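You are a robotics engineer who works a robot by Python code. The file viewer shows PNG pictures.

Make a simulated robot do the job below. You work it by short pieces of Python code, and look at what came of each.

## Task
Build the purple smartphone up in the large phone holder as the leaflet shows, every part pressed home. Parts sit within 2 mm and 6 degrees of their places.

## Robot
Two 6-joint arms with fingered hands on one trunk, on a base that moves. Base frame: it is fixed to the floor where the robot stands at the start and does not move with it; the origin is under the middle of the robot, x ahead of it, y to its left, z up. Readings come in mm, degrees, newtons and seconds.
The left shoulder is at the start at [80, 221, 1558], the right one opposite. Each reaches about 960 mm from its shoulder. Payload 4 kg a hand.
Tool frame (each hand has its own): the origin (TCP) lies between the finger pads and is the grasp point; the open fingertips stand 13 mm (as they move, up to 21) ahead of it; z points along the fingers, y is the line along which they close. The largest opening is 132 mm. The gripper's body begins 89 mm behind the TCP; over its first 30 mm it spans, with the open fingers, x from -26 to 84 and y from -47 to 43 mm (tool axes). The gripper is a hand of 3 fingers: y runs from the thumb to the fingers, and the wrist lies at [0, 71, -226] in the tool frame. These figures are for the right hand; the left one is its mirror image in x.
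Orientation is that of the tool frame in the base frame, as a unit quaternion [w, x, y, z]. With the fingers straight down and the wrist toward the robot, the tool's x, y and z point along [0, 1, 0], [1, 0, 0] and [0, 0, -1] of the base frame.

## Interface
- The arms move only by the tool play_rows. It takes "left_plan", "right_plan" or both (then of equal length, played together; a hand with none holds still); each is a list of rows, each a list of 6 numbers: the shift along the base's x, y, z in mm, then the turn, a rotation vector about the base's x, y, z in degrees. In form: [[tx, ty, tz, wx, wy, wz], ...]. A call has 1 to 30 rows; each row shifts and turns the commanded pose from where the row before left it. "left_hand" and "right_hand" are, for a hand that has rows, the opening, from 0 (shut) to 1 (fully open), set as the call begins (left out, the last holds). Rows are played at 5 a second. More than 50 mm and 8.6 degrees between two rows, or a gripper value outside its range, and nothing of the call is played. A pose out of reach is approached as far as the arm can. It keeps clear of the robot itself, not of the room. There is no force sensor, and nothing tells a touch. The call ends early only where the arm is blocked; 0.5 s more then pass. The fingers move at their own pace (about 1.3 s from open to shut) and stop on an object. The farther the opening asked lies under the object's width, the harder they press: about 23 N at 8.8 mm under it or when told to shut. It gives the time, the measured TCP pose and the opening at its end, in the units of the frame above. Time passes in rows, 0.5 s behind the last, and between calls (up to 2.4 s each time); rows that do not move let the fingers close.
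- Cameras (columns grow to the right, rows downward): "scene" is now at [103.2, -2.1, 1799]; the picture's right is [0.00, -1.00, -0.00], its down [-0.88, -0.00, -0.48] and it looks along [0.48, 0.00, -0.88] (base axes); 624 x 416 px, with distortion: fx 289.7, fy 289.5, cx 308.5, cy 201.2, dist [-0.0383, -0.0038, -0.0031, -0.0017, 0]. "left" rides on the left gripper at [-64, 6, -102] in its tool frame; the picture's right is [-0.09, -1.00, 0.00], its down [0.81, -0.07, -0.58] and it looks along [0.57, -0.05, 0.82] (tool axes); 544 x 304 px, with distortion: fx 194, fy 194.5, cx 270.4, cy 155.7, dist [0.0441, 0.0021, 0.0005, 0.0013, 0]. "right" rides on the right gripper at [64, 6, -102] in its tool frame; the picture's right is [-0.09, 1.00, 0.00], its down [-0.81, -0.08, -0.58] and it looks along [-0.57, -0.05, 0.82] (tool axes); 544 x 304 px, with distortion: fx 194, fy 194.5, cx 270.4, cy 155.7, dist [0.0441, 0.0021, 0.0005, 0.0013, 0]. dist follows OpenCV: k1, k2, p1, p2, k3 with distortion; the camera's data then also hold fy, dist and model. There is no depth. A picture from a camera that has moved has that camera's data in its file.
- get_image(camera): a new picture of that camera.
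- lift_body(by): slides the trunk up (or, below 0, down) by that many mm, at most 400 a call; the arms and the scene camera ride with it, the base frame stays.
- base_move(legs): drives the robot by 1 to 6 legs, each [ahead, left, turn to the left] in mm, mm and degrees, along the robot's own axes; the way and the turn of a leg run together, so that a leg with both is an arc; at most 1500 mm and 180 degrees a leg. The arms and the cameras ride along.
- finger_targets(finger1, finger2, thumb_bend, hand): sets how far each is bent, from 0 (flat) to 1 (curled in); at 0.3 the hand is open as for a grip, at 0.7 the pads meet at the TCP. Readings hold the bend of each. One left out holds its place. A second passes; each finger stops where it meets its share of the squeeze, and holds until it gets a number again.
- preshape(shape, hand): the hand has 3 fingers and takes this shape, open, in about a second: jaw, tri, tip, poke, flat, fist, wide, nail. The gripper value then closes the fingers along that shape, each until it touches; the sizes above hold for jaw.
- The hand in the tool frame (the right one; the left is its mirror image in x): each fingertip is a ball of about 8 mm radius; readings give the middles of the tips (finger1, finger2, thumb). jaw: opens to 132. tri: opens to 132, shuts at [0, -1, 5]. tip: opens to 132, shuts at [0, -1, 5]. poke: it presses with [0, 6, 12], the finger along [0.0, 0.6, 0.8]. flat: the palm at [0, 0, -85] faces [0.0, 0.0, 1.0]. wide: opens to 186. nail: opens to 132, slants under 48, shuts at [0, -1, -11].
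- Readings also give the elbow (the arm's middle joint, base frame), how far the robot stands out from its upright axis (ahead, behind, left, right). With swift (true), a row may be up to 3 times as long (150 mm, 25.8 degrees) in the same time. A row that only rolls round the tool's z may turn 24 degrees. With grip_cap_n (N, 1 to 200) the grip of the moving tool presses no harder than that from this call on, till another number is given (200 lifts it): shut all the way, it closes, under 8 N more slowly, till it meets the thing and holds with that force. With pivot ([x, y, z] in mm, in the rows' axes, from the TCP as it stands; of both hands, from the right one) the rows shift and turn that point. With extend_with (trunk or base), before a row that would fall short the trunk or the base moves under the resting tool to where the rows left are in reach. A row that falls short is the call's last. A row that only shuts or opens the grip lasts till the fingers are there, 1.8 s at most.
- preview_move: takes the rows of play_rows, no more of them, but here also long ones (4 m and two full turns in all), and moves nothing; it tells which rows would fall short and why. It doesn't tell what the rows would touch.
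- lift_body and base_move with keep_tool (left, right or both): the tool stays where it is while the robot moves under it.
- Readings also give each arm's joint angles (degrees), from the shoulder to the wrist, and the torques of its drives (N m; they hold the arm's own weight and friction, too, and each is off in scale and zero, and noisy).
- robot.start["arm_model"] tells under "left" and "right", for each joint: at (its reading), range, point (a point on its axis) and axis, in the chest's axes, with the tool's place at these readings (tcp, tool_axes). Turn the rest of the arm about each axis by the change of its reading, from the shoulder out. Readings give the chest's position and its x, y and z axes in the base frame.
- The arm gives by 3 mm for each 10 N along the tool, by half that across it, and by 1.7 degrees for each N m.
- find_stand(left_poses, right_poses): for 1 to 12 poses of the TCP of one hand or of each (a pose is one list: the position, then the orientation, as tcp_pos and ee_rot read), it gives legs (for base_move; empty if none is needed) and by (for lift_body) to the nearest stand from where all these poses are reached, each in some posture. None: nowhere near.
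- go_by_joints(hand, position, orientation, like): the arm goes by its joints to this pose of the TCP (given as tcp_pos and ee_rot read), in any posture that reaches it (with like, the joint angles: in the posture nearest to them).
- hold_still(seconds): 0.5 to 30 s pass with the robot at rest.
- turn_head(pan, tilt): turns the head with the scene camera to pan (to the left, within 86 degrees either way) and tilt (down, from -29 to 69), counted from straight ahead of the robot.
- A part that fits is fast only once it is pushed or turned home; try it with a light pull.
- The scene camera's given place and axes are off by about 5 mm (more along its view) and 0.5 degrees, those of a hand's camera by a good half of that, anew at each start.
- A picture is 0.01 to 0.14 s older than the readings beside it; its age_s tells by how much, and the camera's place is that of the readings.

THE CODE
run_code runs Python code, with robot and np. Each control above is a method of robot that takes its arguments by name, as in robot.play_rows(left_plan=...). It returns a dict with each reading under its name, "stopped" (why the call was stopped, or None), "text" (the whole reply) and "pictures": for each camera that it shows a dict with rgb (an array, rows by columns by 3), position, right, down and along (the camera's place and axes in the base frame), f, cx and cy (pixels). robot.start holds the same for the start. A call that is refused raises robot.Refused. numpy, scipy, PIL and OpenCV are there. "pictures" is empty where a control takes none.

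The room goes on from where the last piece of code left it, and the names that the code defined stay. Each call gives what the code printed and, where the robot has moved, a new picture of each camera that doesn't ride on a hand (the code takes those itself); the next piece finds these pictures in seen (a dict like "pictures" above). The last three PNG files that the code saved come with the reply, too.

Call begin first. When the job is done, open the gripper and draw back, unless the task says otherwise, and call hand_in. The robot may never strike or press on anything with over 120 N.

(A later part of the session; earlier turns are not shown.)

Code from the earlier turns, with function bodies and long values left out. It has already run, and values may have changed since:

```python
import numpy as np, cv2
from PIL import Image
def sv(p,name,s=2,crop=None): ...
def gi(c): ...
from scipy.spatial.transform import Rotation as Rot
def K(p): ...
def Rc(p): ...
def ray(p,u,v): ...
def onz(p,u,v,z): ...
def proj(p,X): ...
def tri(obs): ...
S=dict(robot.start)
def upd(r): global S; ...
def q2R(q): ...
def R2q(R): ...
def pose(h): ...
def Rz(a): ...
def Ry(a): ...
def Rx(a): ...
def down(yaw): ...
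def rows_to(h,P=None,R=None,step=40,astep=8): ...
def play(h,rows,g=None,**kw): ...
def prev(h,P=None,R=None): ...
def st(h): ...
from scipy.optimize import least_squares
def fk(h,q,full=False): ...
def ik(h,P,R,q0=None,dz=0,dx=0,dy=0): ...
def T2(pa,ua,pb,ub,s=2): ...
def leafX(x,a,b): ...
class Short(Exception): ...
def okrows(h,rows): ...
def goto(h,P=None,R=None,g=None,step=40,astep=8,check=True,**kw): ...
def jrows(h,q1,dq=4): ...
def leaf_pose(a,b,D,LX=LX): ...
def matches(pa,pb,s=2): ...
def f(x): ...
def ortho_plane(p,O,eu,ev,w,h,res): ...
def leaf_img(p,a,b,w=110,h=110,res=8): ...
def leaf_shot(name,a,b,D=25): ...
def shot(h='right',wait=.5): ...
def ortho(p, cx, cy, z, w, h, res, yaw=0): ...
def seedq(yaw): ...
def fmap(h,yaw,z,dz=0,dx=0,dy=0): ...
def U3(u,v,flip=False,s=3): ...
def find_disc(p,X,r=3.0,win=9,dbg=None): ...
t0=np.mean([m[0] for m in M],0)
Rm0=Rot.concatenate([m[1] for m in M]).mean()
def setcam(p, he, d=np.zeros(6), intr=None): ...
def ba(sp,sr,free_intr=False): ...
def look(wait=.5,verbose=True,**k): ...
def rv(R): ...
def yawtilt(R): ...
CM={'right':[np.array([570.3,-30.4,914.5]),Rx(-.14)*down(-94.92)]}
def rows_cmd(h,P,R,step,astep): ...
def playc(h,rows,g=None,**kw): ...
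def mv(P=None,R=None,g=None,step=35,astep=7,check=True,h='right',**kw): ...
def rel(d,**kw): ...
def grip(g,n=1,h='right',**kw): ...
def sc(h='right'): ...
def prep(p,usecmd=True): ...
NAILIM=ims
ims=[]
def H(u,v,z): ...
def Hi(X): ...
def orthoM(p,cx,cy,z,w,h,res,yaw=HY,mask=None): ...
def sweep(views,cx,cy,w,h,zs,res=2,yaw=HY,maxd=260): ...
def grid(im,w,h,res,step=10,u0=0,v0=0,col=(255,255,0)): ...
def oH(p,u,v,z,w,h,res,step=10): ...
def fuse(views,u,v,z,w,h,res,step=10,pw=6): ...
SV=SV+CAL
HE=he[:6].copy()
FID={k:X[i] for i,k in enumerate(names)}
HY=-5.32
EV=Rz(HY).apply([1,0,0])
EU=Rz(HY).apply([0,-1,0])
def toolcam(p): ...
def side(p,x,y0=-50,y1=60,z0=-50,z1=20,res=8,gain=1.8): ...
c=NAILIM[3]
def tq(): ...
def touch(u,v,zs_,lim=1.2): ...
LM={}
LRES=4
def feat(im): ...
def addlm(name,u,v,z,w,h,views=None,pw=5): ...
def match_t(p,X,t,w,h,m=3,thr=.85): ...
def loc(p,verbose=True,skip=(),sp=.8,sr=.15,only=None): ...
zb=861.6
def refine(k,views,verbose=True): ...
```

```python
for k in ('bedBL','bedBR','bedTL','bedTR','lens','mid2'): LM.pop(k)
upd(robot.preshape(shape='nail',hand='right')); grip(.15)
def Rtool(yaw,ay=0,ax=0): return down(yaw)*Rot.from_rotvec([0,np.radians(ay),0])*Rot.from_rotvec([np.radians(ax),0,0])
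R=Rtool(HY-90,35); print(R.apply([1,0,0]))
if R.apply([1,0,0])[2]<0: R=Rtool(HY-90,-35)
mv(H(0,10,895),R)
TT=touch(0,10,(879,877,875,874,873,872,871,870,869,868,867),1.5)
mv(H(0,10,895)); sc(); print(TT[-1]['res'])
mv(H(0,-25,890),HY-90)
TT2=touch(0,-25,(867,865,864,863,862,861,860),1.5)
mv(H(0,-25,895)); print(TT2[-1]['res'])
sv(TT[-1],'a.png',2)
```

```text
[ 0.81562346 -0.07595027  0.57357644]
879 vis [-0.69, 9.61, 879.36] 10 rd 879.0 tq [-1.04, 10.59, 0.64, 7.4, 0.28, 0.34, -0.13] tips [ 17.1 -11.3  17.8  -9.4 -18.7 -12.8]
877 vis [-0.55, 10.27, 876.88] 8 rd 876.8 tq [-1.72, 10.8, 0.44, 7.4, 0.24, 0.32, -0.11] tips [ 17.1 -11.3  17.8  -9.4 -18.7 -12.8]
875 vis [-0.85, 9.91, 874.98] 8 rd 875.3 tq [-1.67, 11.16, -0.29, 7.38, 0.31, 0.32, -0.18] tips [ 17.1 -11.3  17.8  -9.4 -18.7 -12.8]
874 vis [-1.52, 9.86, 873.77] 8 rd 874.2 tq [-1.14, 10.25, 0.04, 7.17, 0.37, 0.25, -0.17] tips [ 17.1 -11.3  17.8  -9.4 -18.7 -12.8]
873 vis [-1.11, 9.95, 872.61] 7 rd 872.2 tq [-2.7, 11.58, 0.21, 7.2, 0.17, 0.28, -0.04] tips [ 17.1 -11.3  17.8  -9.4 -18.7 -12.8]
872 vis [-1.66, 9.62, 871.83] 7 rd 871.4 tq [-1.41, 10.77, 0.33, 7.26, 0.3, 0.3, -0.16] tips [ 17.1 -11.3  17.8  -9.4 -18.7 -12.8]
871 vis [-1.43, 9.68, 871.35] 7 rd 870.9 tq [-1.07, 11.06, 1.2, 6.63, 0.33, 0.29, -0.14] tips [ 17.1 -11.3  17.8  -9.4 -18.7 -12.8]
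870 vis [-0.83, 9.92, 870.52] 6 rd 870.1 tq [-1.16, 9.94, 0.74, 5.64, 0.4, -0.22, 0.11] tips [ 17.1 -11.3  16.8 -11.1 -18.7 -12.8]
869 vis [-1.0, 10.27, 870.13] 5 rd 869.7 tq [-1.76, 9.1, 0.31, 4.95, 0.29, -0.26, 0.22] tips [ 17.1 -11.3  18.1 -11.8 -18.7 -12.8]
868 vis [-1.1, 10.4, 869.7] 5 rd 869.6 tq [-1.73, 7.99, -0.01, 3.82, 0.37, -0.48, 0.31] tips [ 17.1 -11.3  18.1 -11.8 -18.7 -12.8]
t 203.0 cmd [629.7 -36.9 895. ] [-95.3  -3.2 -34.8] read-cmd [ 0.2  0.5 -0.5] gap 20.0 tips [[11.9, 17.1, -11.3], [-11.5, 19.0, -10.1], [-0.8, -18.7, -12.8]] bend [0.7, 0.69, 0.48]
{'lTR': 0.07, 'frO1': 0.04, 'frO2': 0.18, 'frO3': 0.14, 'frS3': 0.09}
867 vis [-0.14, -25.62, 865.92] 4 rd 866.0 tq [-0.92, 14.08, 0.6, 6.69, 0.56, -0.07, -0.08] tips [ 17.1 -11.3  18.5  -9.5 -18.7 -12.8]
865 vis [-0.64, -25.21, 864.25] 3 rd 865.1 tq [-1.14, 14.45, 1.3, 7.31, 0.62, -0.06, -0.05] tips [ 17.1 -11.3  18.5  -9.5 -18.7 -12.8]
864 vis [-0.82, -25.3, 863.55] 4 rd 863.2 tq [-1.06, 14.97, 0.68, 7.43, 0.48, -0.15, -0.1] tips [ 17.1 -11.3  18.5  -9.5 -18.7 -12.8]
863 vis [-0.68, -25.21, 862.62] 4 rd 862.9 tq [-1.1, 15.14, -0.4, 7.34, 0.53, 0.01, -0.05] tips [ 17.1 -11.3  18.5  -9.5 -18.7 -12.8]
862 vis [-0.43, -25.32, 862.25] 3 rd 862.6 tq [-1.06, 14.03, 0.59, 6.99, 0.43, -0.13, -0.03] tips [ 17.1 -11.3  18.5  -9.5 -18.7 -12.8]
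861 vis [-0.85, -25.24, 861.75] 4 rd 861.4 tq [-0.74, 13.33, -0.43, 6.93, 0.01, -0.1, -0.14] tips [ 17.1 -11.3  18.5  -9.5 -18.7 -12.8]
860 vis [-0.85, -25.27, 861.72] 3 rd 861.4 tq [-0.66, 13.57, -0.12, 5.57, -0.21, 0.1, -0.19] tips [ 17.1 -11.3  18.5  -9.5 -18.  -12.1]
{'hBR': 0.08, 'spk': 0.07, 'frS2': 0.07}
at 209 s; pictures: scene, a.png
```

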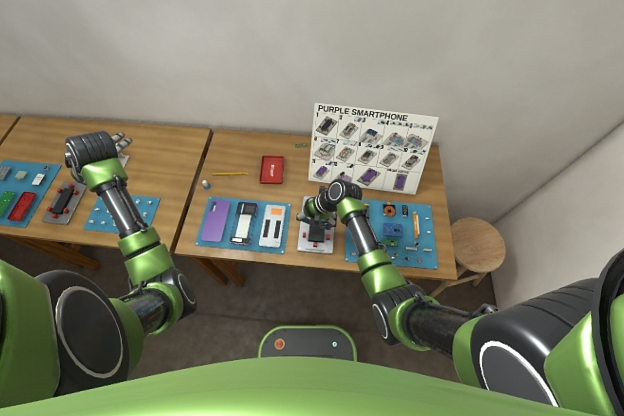

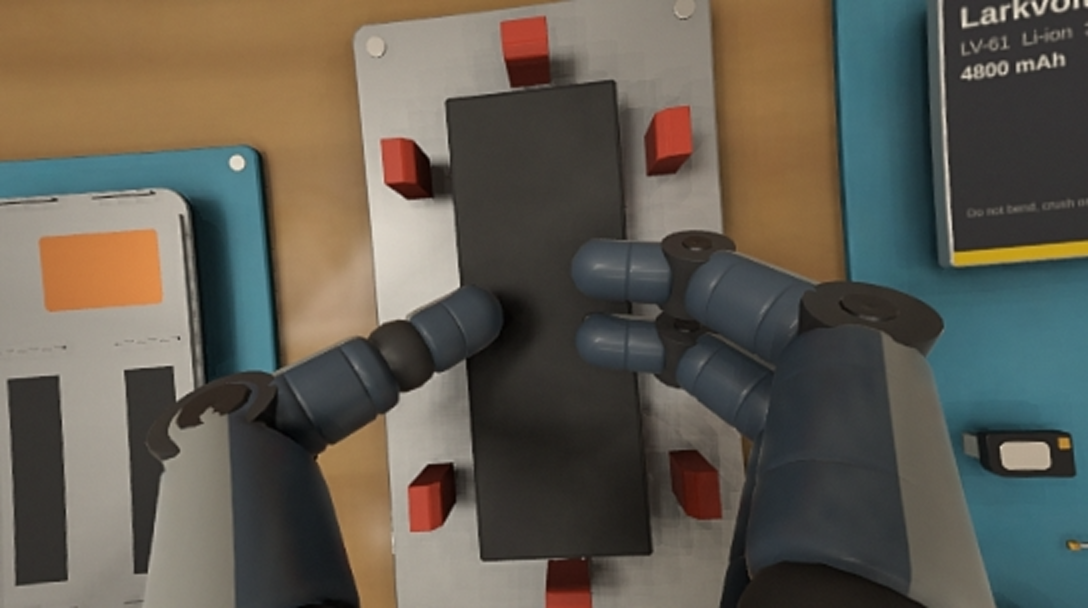

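```python
mv(H(0,-25,920)); upd(robot.preshape(shape='wide',hand='right'))
V=[]
for u,v,z,R in ((-100,-40,910,down(HY-90)),(-160,-70,890,down(HY-90)),(-160,-30,890,Rtool(HY-90,25)),(-160,20,890,Rtool(HY-90,25)),(-210,0,900,Rtool(HY-90,25)),(-110,0,900,Rtool(HY-90,25))):
    try: mv(H(u,v,z),R); V.append(look())
    except Short as e: print(e)
FRV=V; SV+=V
Image.fromarray(np.hstack([fuse(V,-160,20,854.9,100,100,9,10),fuse(V,-160,-65,854.9,100,100,9,10)])).save('a.png')
sv(V[2],'b.png',3); sv(V[5],'c.png',3)
```

```text
loc {'lBR': 0.05, 'txt1': 0.14, 'frO3': 0.21, 'frS1': 0.11, 'frS2': 0.05, 'frS3': 0.14, 'frS4': 0.11, 'frR': 0.09} d [-0.4   0.77 -0.83 -0.01  0.01 -0.04]
loc {'lBR': 0.06, 'frS1': 0.06, 'frS2': 0.05, 'mid1': 0.03} d [-0.48  0.68 -0.15  0.04 -0.01 -0.08]
loc {'hBL': 0.11, 'lBR': 0.07, 'frO1': 0.07, 'frO2': 0.17, 'frO3': 0.07, 'frS1': 0.12, 'frS2': 0.06, 'frS3': 0.01, 'frS4': 0.06, 'mid1': 0.08} d [ 0.02  0.94 -0.43  0.06 -0.1  -0.05]
loc {'lBR': 0.04, 'lTR': 0.15, 'frO1': 0.12, 'frO2': 0.08, 'frO3': 0.17, 'frS1': 0.04, 'frS2': 0.12, 'frS3': 0.11, 'frS4': 0.11} d [ 0.46  0.68 -0.14  0.01 -0.04  0.03]
loc {'lBR': 0.04, 'lTR': 0.28, 'frO1': 0.17, 'frO2': 0.21, 'frO3': 0.17, 'frS1': 0.1, 'frS2': 0.04, 'frS3': 0.14, 'frS4': 0.17, 'frR': 0.08, 'mid1': 0.14} d [ 0.58  1.56 -0.65  0.07 -0.06 -0.01]
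loc {'lBR': 0.04, 'lTR': 0.08, 'txt1': 0.13, 'frO1': 0.01, 'frO2': 0.04, 'frO3': 0.04, 'frS1': 0.01, 'frS2': 0.06, 'frS3': 0.09, 'frS4': 0.13, 'frR': 0.04} d [ 0.26  0.93 -0.22 -0.02 -0.09 -0.  ]
at 221 s; pictures: scene, a.png, b.png, c.png
```

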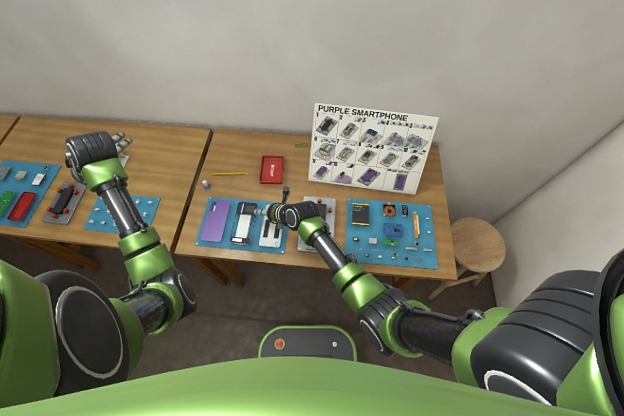

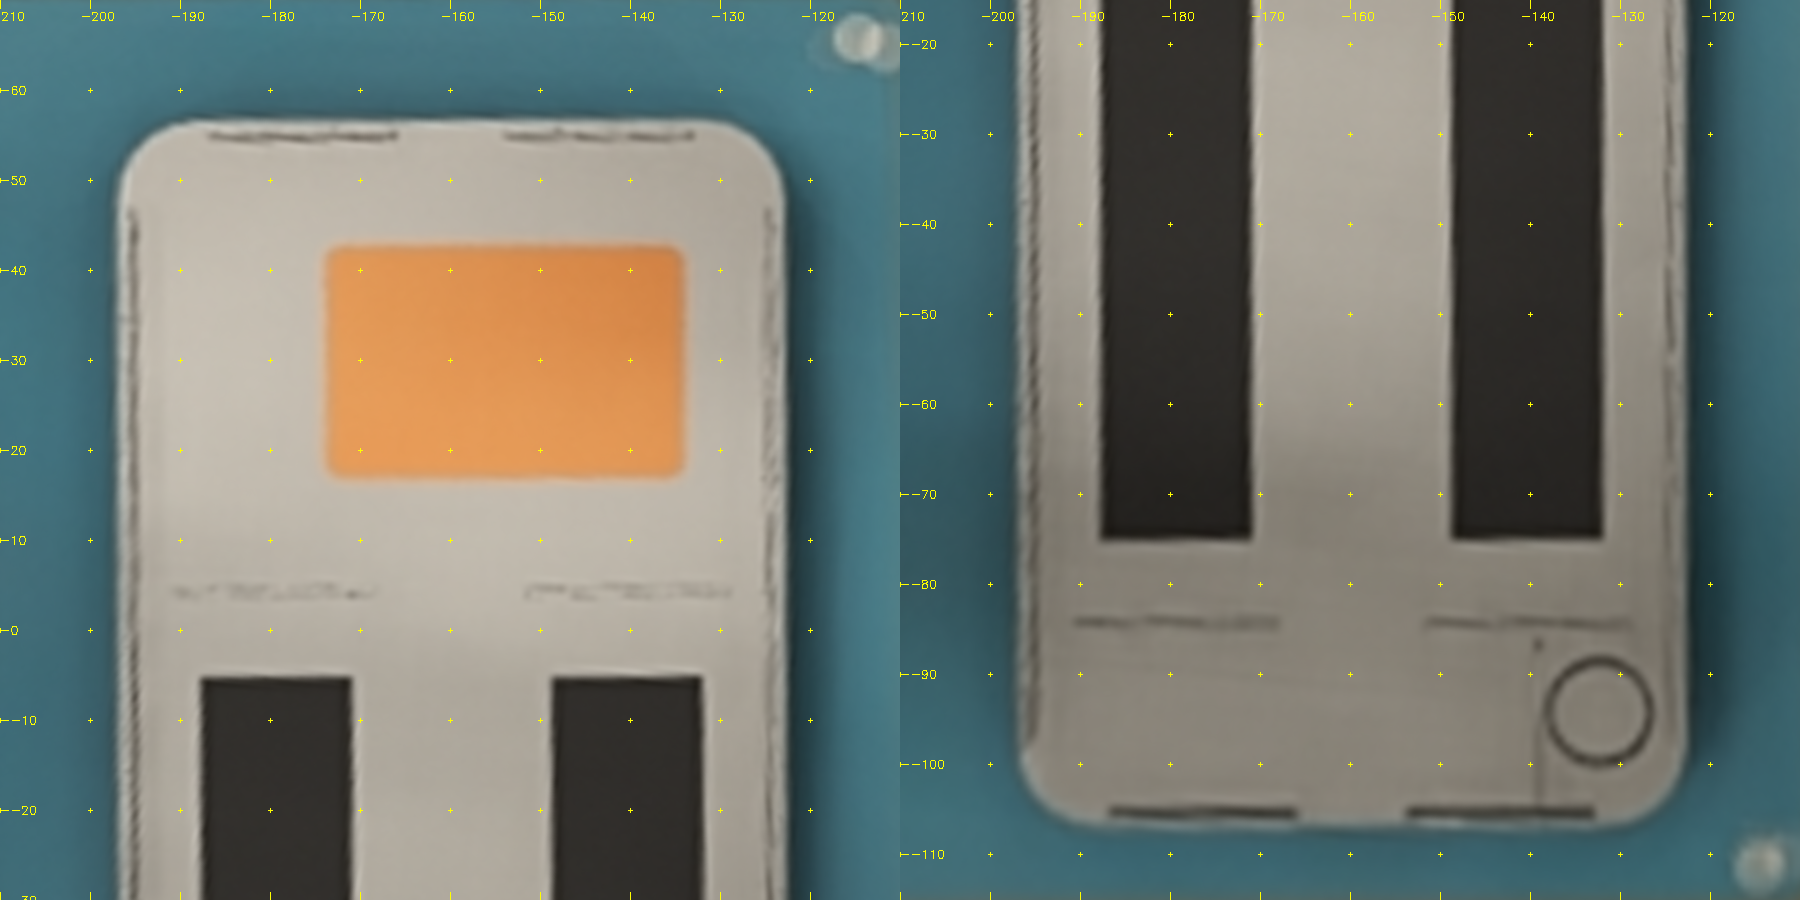

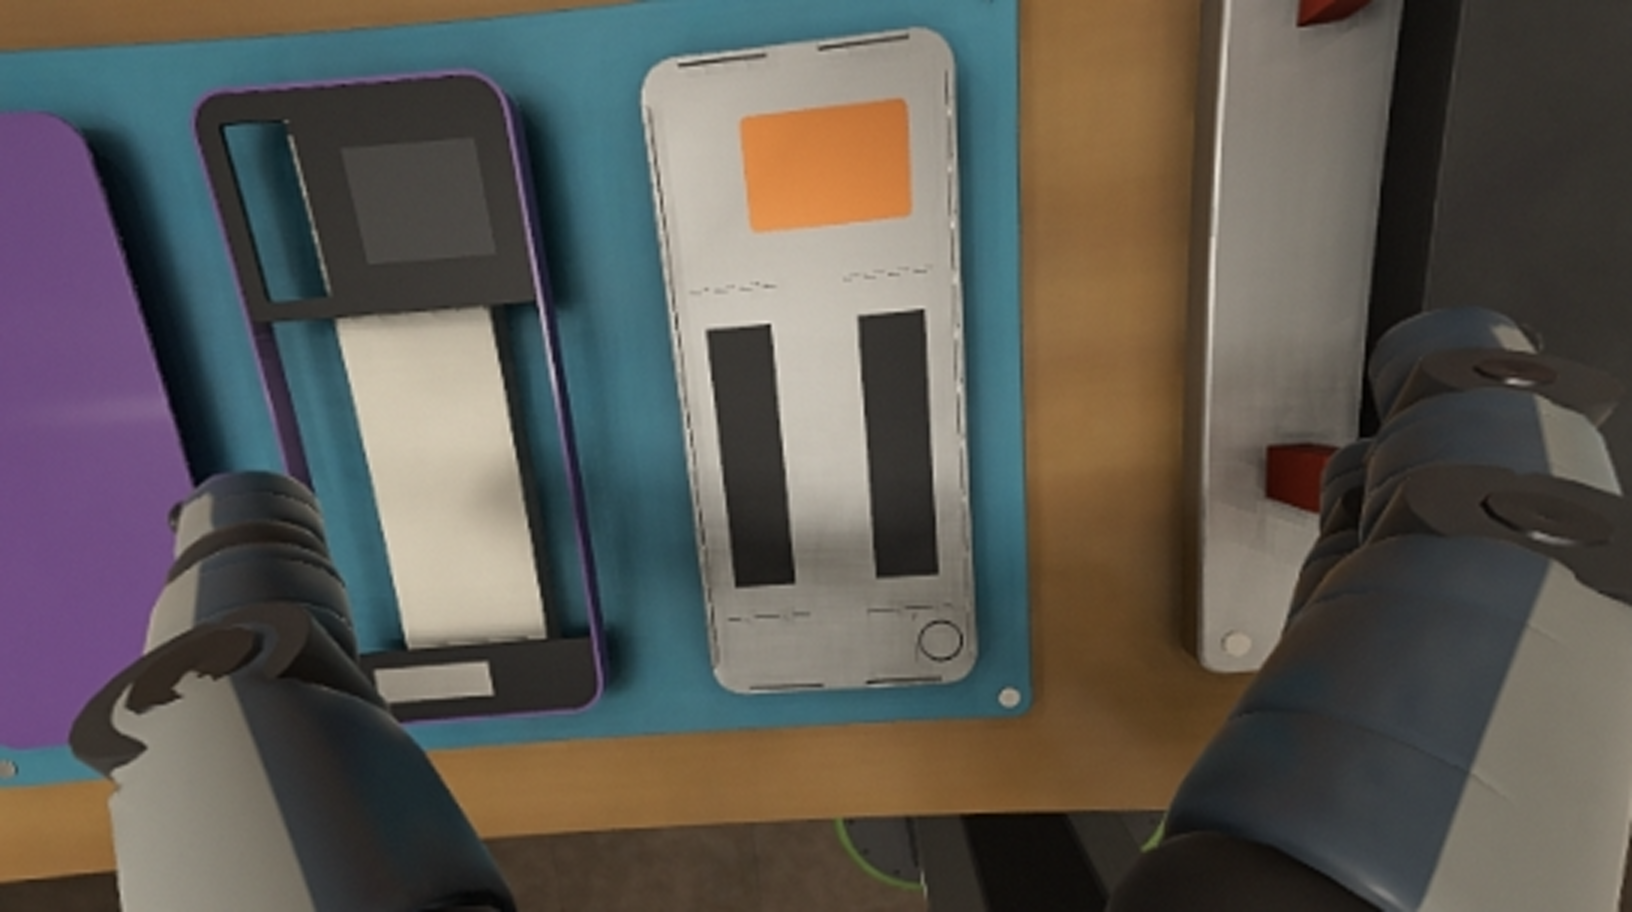

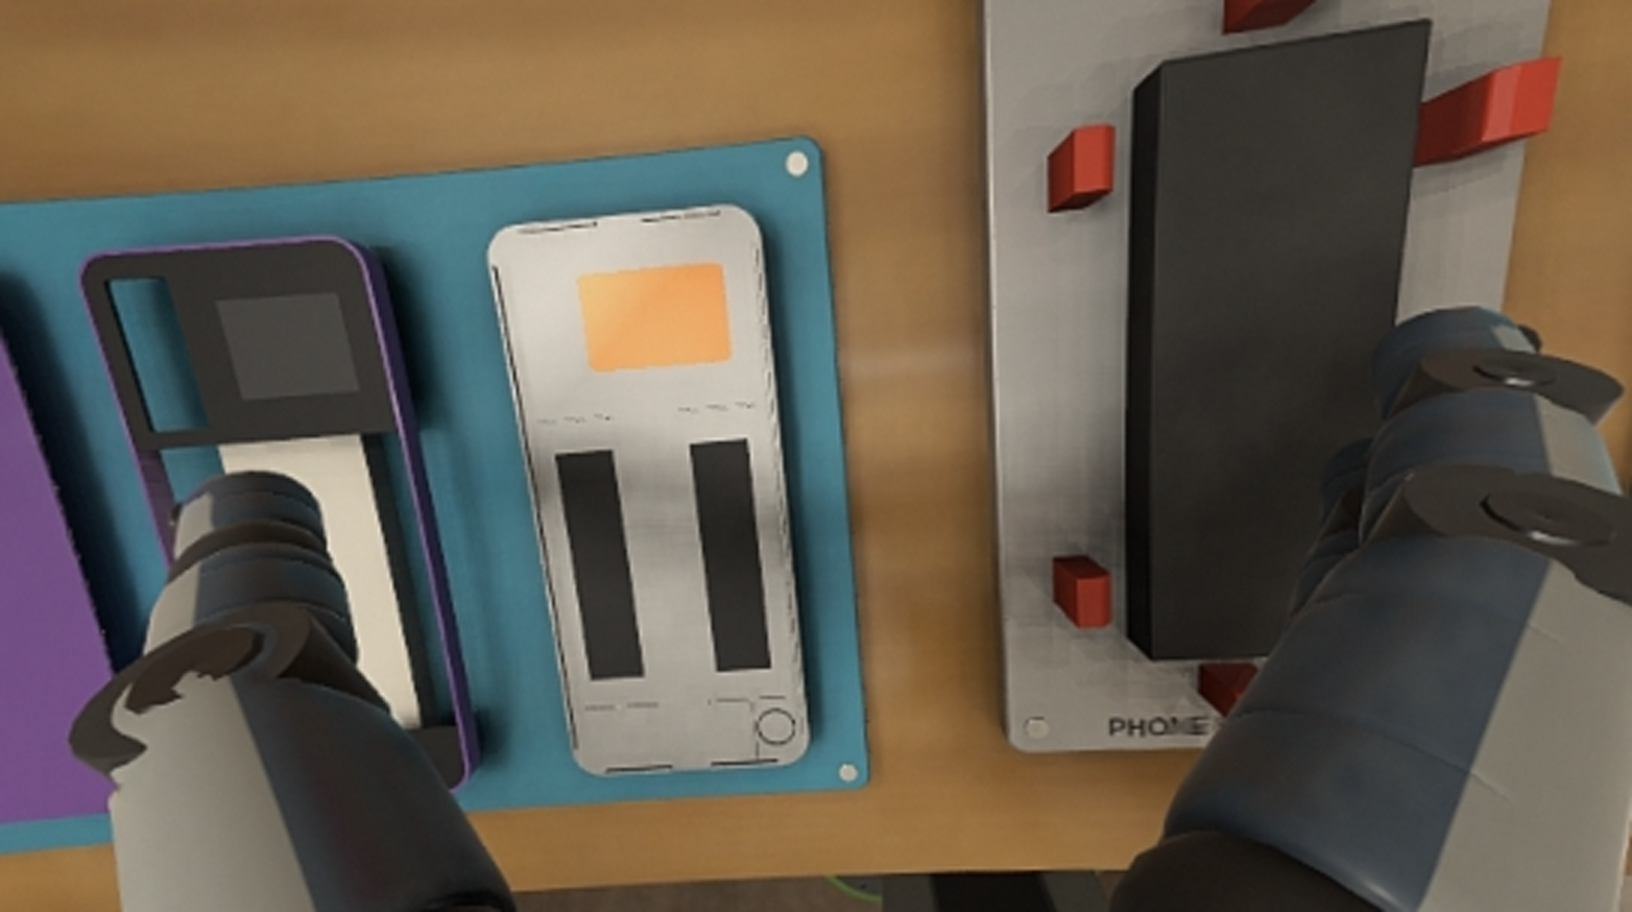

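```python
def servo(P,R=None,tol=.35,n=3,verbose=False,**k):
    P=np.array(P,float)
    if isinstance(R,(int,float)): R=down(R)
    for i in range(n+1):
        c=look(verbose=verbose,wait=0 if i or k.pop('nowait',0) else .5,**k); e=P-c['Pc']
        w=np.zeros(3) if R is None else np.degrees((R*c['Rcor'].inv()).as_rotvec())
        if (np.abs(e).max()<tol and np.abs(w).max()<.25) or i==n or c['nfid']<2: break
        playc('right',[[float(x) for x in np.r_[e,w]]])
    print('servo',Hi(c['Pc']).round(2).tolist(),(yawtilt(c['Rcor'])-[HY,0,0]).round(2).tolist(),'n',c['nfid'],'cmd-vis',(CM['right'][0]-c['Pc']).round(1))
    return c
mv(H(-159.9,-25,915),HY-90); upd(robot.preshape(shape='jaw',hand='right')); grip(88/132)
mv(H(-159.9,-25,880)); c=servo(H(-159.9,-25,880),HY-90); sc()
mv(H(-159.9,-25,866),step=10); c=servo(H(-159.9,-25,866),HY-90)
sv(c,'a.png',3)
```

```text
servo [-160.12, -24.89, 879.86] [-89.83, -0.03, -0.11] n 6 cmd-vis [ 0.8 -1.4  0.3]
t 228.9 cmd [610.6 124.4 880.1] [-95.3  -0.2   0.1] read-cmd [ 1.2  1.7 -0. ] gap 89.1 tips [[11.6, 53.0, 5.9], [-12.5, 52.2, 5.7], [0.2, -53.0, 3.6]] bend [0.43, 0.43, 0.43]
servo [-160.13, -24.81, 866.0] [-90.17, -0.12, -0.0] n 6 cmd-vis [ 0.2 -1.8  0.2]
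at 231 s; pictures: scene, a.png
```

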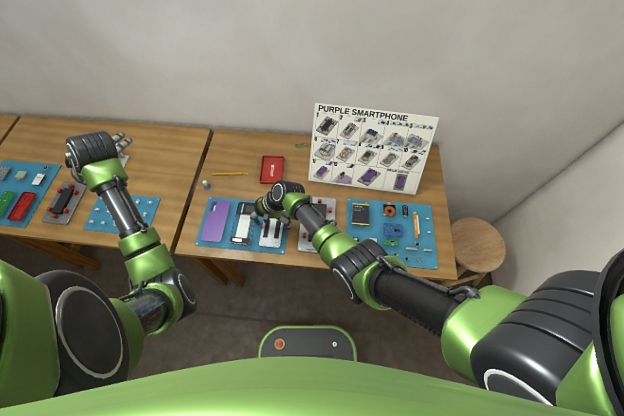

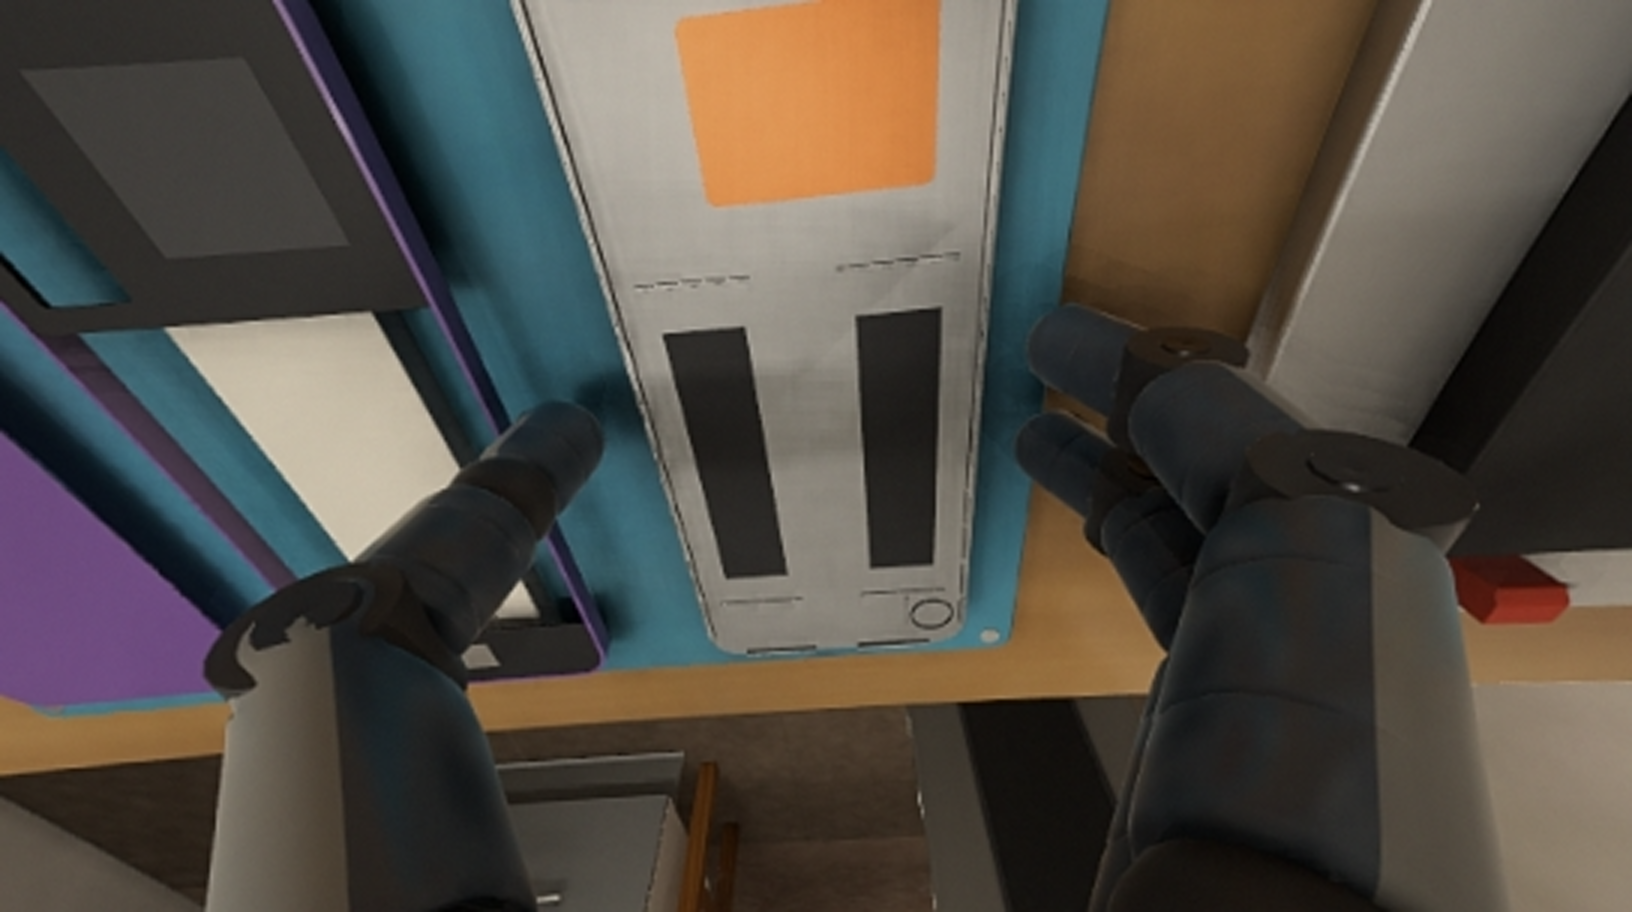

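```python
def withpose(c,P,R):
    q=dict(c); q['Pt']=np.array(P,float); q['Rt']=R; return setcam(q,HE)
def inhand(c,lms,P,R,sp=(2,2,1.5),sr=(2,2,3),m=4,thr=.8,verbose=True):
    p=withpose(c,P,R); cc=p
    for it in range(3):
        ob=[]
        for k,L in lms.items():
            d=match_t(cc,L['X'],L['t'],L['w'],L['h'],m=m,thr=thr)
            if d: ob.append((k,L['X'],d[0]))
        def f(d):
            q=setcam(p,HE,d); return np.concatenate([(proj(q,X)[0]-uv)/.2 for k,X,uv in ob]+[d/np.r_[sp,sr]])
        s=least_squares(f,np.zeros(6),loss='cauchy',f_scale=2.5); cc=setcam(p,HE,s.x)
    if verbose: print('inhand',{o[0]:round(float(np.hypot(*s.fun[2*i:2*i+2])*.2),2) for i,o in enumerate(ob)},'d',s.x.round(2))
    return cc
FRL={k:LM.pop(k) for k in list(LM) if k.startswith('fr')}
rel([0,0,-4.3],step=3); cg=inhand(look(verbose=False),FRL,H(-159.9,-25,861.7),down(HY-90)); print(Hi(cg['Pc']),tq())
grip(0,grip_cap_n=12); grip(0,3); sc()
c=look(verbose=False); ci=inhand(c,FRL,cg['Pc'],cg['Rcor'])
rel([0,0,12],step=4); c=look(); ci=inhand(c,FRL,cg['Pc'],cg['Rcor']); sc()
sv(c,'a.png',3)
```

```text
inhand {'frO3': 0.11, 'frS1': 0.04, 'frS2': 0.02, 'frS3': 0.12, 'frS4': 0.05} d [-0.15  0.19 -0.16 -0.21 -0.08 -0.23]
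[-160.07384208  -25.17156591  861.54463764] [-0.82 19.45  0.16  6.94  0.32 -0.02 -0.02]
t 235.1 cmd [610.1 123.9 861.9] [-95.2  -0.1  -0.1] read-cmd [0.  2.4 0.3] gap 67.7 tips [[11.9, 41.3, 4.7], [-12.8, 41.2, 4.7], [-0.1, -42.9, 4.4]] bend [0.5, 0.5, 0.49]
inhand {'frO3': 0.13, 'frS1': 0.08, 'frS2': 0.01, 'frS3': 0.11, 'frS4': 0.09} d [-0.01 -1.04  1.21  0.04 -0.07  0.13]
loc {'lBR': 0.02} d [-0.04  0.57 -0.06  0.01 -0.   -0.03]
inhand {'frO3': 0.07, 'frS1': 0.06, 'frS2': 0.05, 'frS3': 0.13, 'frS4': 0.04} d [-0.49 -1.99 11.47 -0.03  0.25  0.14]
t 237.4 cmd [610.1 123.9 873.9] [-95.2  -0.1  -0.1] read-cmd [-0.4  1.5  0.5] gap 29.0 tips [[12.0, 23.4, 4.7], [-12.0, 21.6, 4.8], [0.4, -22.9, 4.5]] bend [0.61, 0.61, 0.61]
at 237 s; pictures: scene, a.png
```

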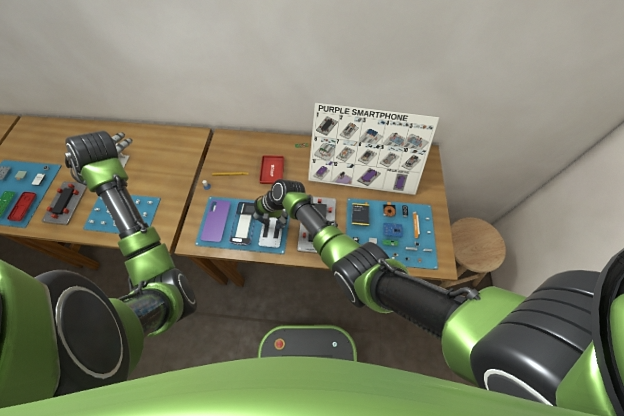

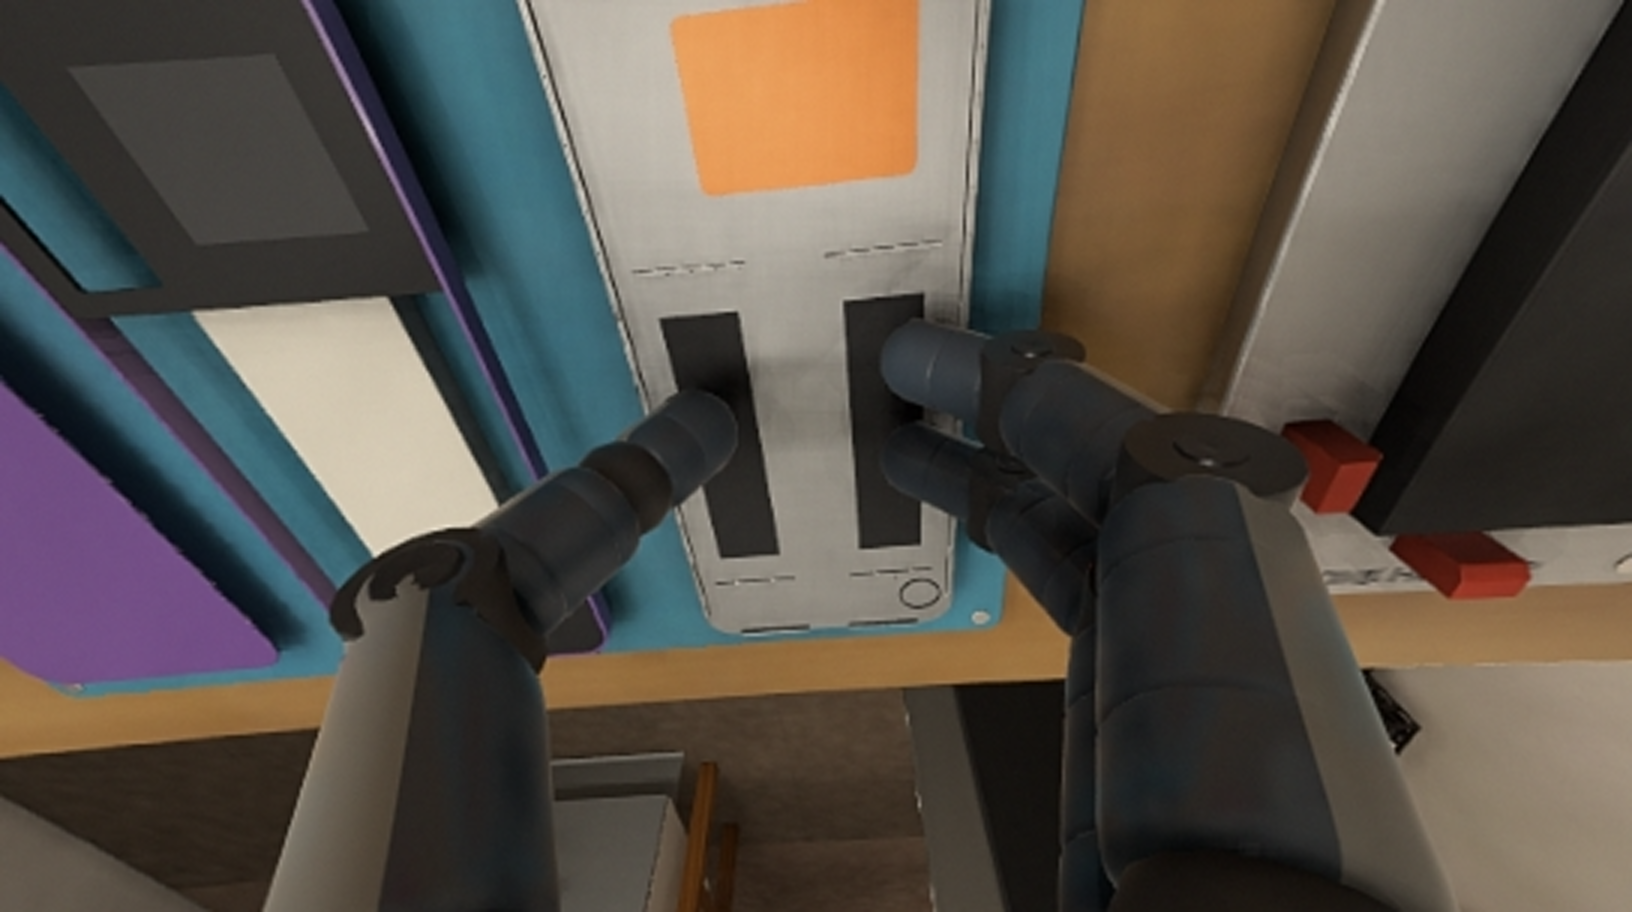

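```python
rel([0,0,10]); grip(86/132,grip_cap_n=12); c=look(); co=inhand(c,FRL,c['Pc'],c['Rcor'])
def servo_obj(lms,P,R,tol=.3,n=3):
    P=np.array(P,float)
    if isinstance(R,(int,float)): R=down(R)
    for i in range(n+1):
        c=prep(shot('right',0 if i else .5)); co=inhand(c,lms,c['Pc'],c['Rcor'],sp=(3,3,1),sr=(.2,.2,2),verbose=False); e=P-co['Pc']; w=np.degrees((R*co['Rcor'].inv()).as_rotvec())
        if (np.abs(e).max()<tol and np.abs(w).max()<.3) or i==n: break
        playc('right',[[float(x) for x in np.r_[e,w]]])
    print('servo_obj',Hi(co['Pc']).round(2).tolist(),(yawtilt(co['Rcor'])-[HY,0,0]).round(2).tolist(),'cmd-vis',(CM['right'][0]-co['Pc']).round(1)); return co
co=servo_obj(FRL,H(-159.9,-25,870),HY-90)
co=servo_obj(FRL,H(-159.9,-25,862),HY-90); print(tq())
G=[]
for w in (80,76,72):
    grip(w/132,2); c=prep(shot()); ci=inhand(c,FRL,co['Pc'],co['Rcor']); G.append(ci); sc(); print(tq())
sv(np.vstack([g['rgb'][80:190,150:400] for g in G]),'a.png',4)
```

```text
loc {'lBR': 0.02} d [-0.27  0.37  0.23  0.    0.02 -0.03]
inhand {'frO3': 0.07, 'frS1': 0.01, 'frS2': 0.07, 'frS3': 0.07, 'frS4': 0.04, 'frR': 0.07} d [-0.21 -0.96 -0.18 -0.1   0.08  0.04]
servo_obj [-159.41, -23.91, 869.1] [-90.09, 0.2, 0.05] cmd-vis [0.2 0.1 0.2]
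servo_obj [-159.63, -24.93, 861.72] [-90.13, 0.03, 0.08] cmd-vis [0.8 0.1 0.2]
[-4.90e-01  2.05e+01  2.30e-01  6.12e+00  4.70e-01 -2.00e-02  1.00e-02]
inhand {'frO3': 0.24, 'frS1': 0.12, 'frS2': 0.03, 'frS3': 0.2, 'frS4': 0.14} d [ 0.16  0.14 -0.14 -0.06  0.16  0.01]
t 246.5 cmd [610.6 125.4 861.9] [-95.1   0.   -0.1] read-cmd [-1.1  1.3  0.4] gap 80.9 tips [[12.4, 46.6, 6.4], [-12.4, 47.8, 6.4], [-0.4, -49.3, 4.2]] bend [0.46, 0.46, 0.45]
[-1.17 19.7   0.22  6.9   0.32 -0.15 -0.06]
inhand {'frO3': 0.25, 'frS1': 0.13, 'frS2': 0.03, 'frS3': 0.2, 'frS4': 0.15} d [ 0.16  0.14 -0.12 -0.08  0.16  0.01]
t 248.0 cmd [610.6 125.4 861.9] [-95.1   0.   -0.1] read-cmd [-1.1  1.3  0.4] gap 77.0 tips [[11.7, 45.8, 6.1], [-11.8, 46.0, 5.2], [0.0, -46.7, 3.7]] bend [0.47, 0.47, 0.46]
[-0.85 19.4   0.91  6.65  0.5  -0.05  0.  ]
inhand {'frO3': 0.28, 'frS1': 0.14, 'frS2': 0.04, 'frS3': 0.2, 'frS4': 0.18} d [ 0.14 -0.14 -0.01 -0.1   0.13  0.05]
t 249.6 cmd [610.6 125.4 861.9] [-95.1   0.   -0.1] read-cmd [-1.1  1.4  0.5] gap 73.1 tips [[11.9, 44.6, 5.1], [-11.8, 43.9, 4.9], [0.3, -45.7, 4.5]] bend [0.48, 0.48, 0.48]
[-1.13 19.64  0.53  6.94  0.31 -0.12 -0.03]
at 250 s; pictures: scene, a.png
```

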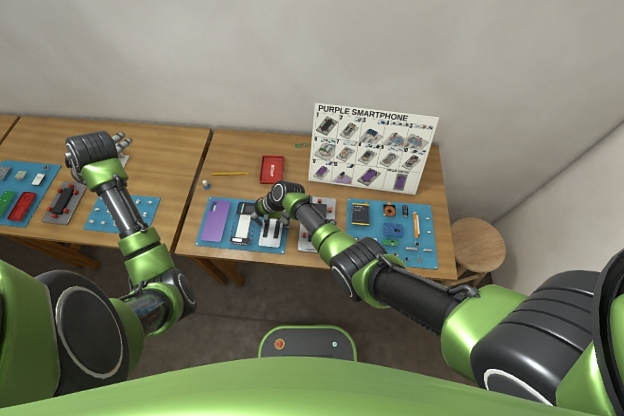

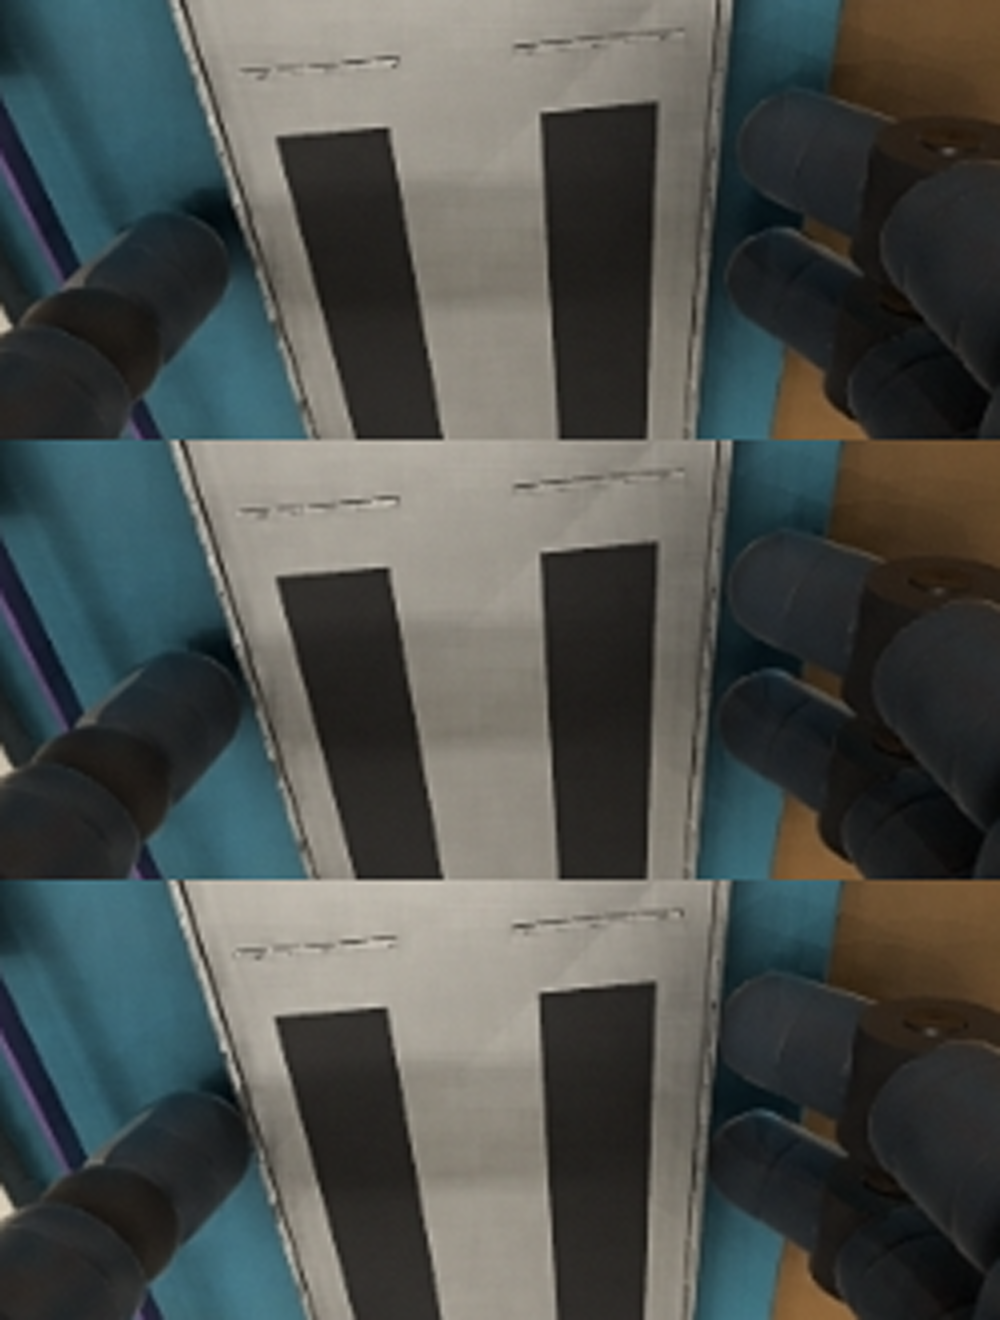

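```python
grip(78/132,2)
for i in range(6):
    rel([0,0,-1]); c=prep(shot('right',0)); ci=inhand(c,FRL,c['Pc'],c['Rcor'],sp=(3,3,2),sr=(.3,.3,2),verbose=False)
    print(CM['right'][0][2].round(1),Hi(ci['Pc']).round(2),tq(),np.array(S['right_fingertips'])[:,1:].ravel())
    if ci['Pc'][2]-CM['right'][0][2]>1: break
```

```text
860.9 [-159.45  -24.72  861.  ] [-1.2  20.63  0.13  6.99  0.39  0.05 -0.09] [ 46.8   5.3  47.5   4.8 -48.5   4. ]
859.9 [-159.46  -24.87  860.07] [-1.48 19.68  0.25  6.53  0.44 -0.02 -0.08] [ 46.8   5.3  47.5   4.8 -48.5   4. ]
858.9 [-159.46  -25.32  858.76] [-0.98 20.59  0.36  7.58  0.49 -0.05 -0.12] [ 46.8   5.3  47.5   4.8 -48.5   4. ]
857.9 [-159.58  -24.87  858.19] [-0.87 18.66  0.7   6.27  0.12  0.04  0.05] [ 45.7   4.9  47.5   4.8 -48.5   4. ]
856.9 [-159.68  -24.88  857.92] [-1.39 19.9  -0.35  5.74  0.06  0.12 -0.05] [ 45.7   4.9  47.5   4.8 -48.5   4. ]
at 253 s; pictures: scene
```

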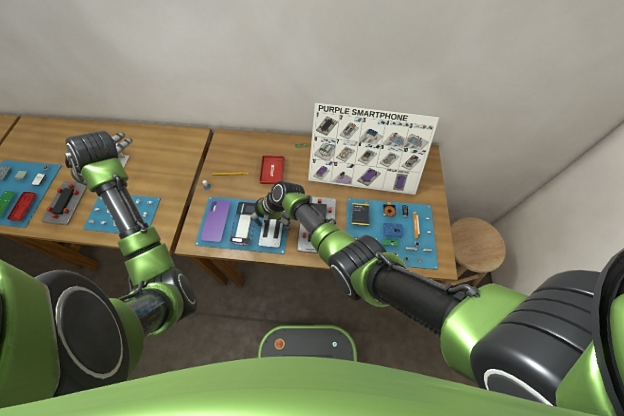

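```python
rel([0,0,1.8]); c=prep(shot('right',0)); cg=inhand(c,FRL,c['Pc'],c['Rcor'],sp=(3,3,2),sr=(.3,.3,2)); print(Hi(cg['Pc']))
grip(0,grip_cap_n=10); grip(0,2); sc()
c=prep(shot('right',0)); ci=inhand(c,FRL,cg['Pc'],cg['Rcor'])
rel([0,0,8],step=4); c=look(); ci=inhand(c,FRL,cg['Pc'],cg['Rcor']); sc()
sv(c,'a.png',3)
```

```text
inhand {'frO3': 0.25, 'frS1': 0.1, 'frS2': 0.05, 'frS3': 0.24, 'frS4': 0.12, 'frR': 0.04} d [-0.81 -1.04 -0.5  -0.11  0.06  0.03]
[-159.7948037   -24.82850685  857.909197  ]
t 254.8 cmd [610.6 125.4 858.7] [-95.1   0.   -0.1] read-cmd [ 0.8  2.1 -1. ] gap 69.3 tips [[11.6, 43.6, 5.3], [-11.7, 44.2, 5.1], [0.2, -43.2, 3.8]] bend [0.48, 0.48, 0.49]
inhand {'frO3': 0.19, 'frS1': 0.12, 'frS2': 0.03, 'frS3': 0.18, 'frS4': 0.1} d [ 0.2   0.61 -0.15 -0.27  0.16  0.19]
loc {'lBR': 0.03} d [-0.32  1.08  0.21  0.01  0.02 -0.06]
inhand {'frO3': 0.16, 'frS1': 0.12, 'frS2': 0.03, 'frS3': 0.14, 'frS4': 0.09} d [ 0.28  0.55 -0.06 -0.26  0.47  0.23]
t 256.4 cmd [610.6 125.4 866.7] [-95.1   0.   -0.1] read-cmd [-0.6  0.3  0.3] gap 69.3 tips [[11.6, 43.6, 5.3], [-12.4, 42.7, 4.7], [0.2, -43.2, 3.8]] bend [0.49, 0.49, 0.49]
at 256 s; pictures: scene, a.png
```

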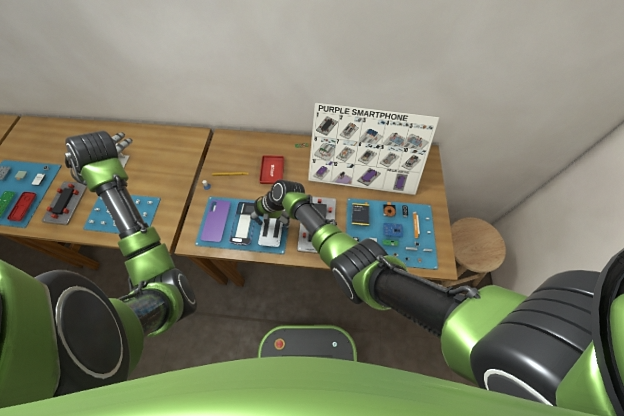

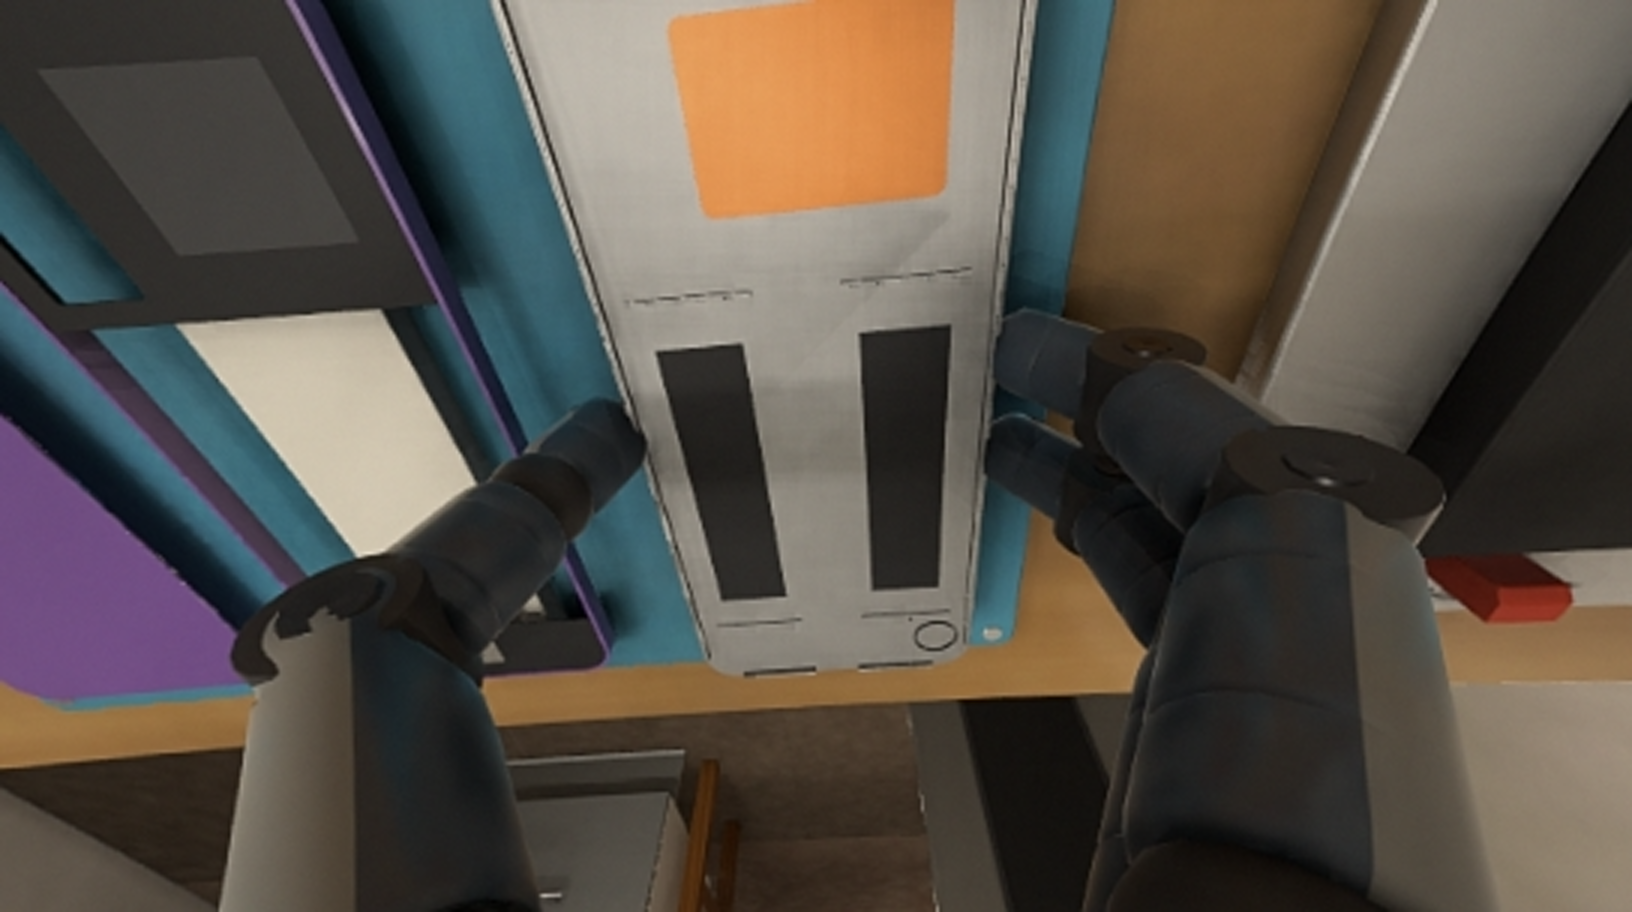

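```python
rel([0,0,30],step=10)
for nm,ob in dict(TL=[(FRV[5],*U3(1163,62)),(SV[10],*U3(752,270,1)),(SV[15],*U3(1066,365)),(SV[12],*U3(729,534,1))],BL=[(FRV[5],*U3(1153,658)),(SV[10],*U3(763,630,1)),(SV[15],*U3(586,403)),(SV[18],*U3(717,376))],
    TR=[(FRV[5],*U3(1431,19)),(SV[10],*U3(882,264,1)),(SV[15],*U3(1046,508)),(SV[12],*U3(909,519,1))]).items():
    X_,e=tri(ob); print(nm,Hi(X_).round(2),e)
Image.fromarray(np.hstack([fuse(SV,0,0,z,120,210,4,10,pw=2) for z in (864.6,868,871)])).save('a.png')
```

```text
TL [-26.62  73.18 863.81] [0.1, 0.18, 0.16, 0.23]
BL [-26.14 -72.94 862.22] [1.06, 0.79, 2.23, 1.21]
TR [ 27.54  74.23 862.62] [0.35, 0.3, 0.75, 0.66]
at 257 s; pictures: scene, a.png
```

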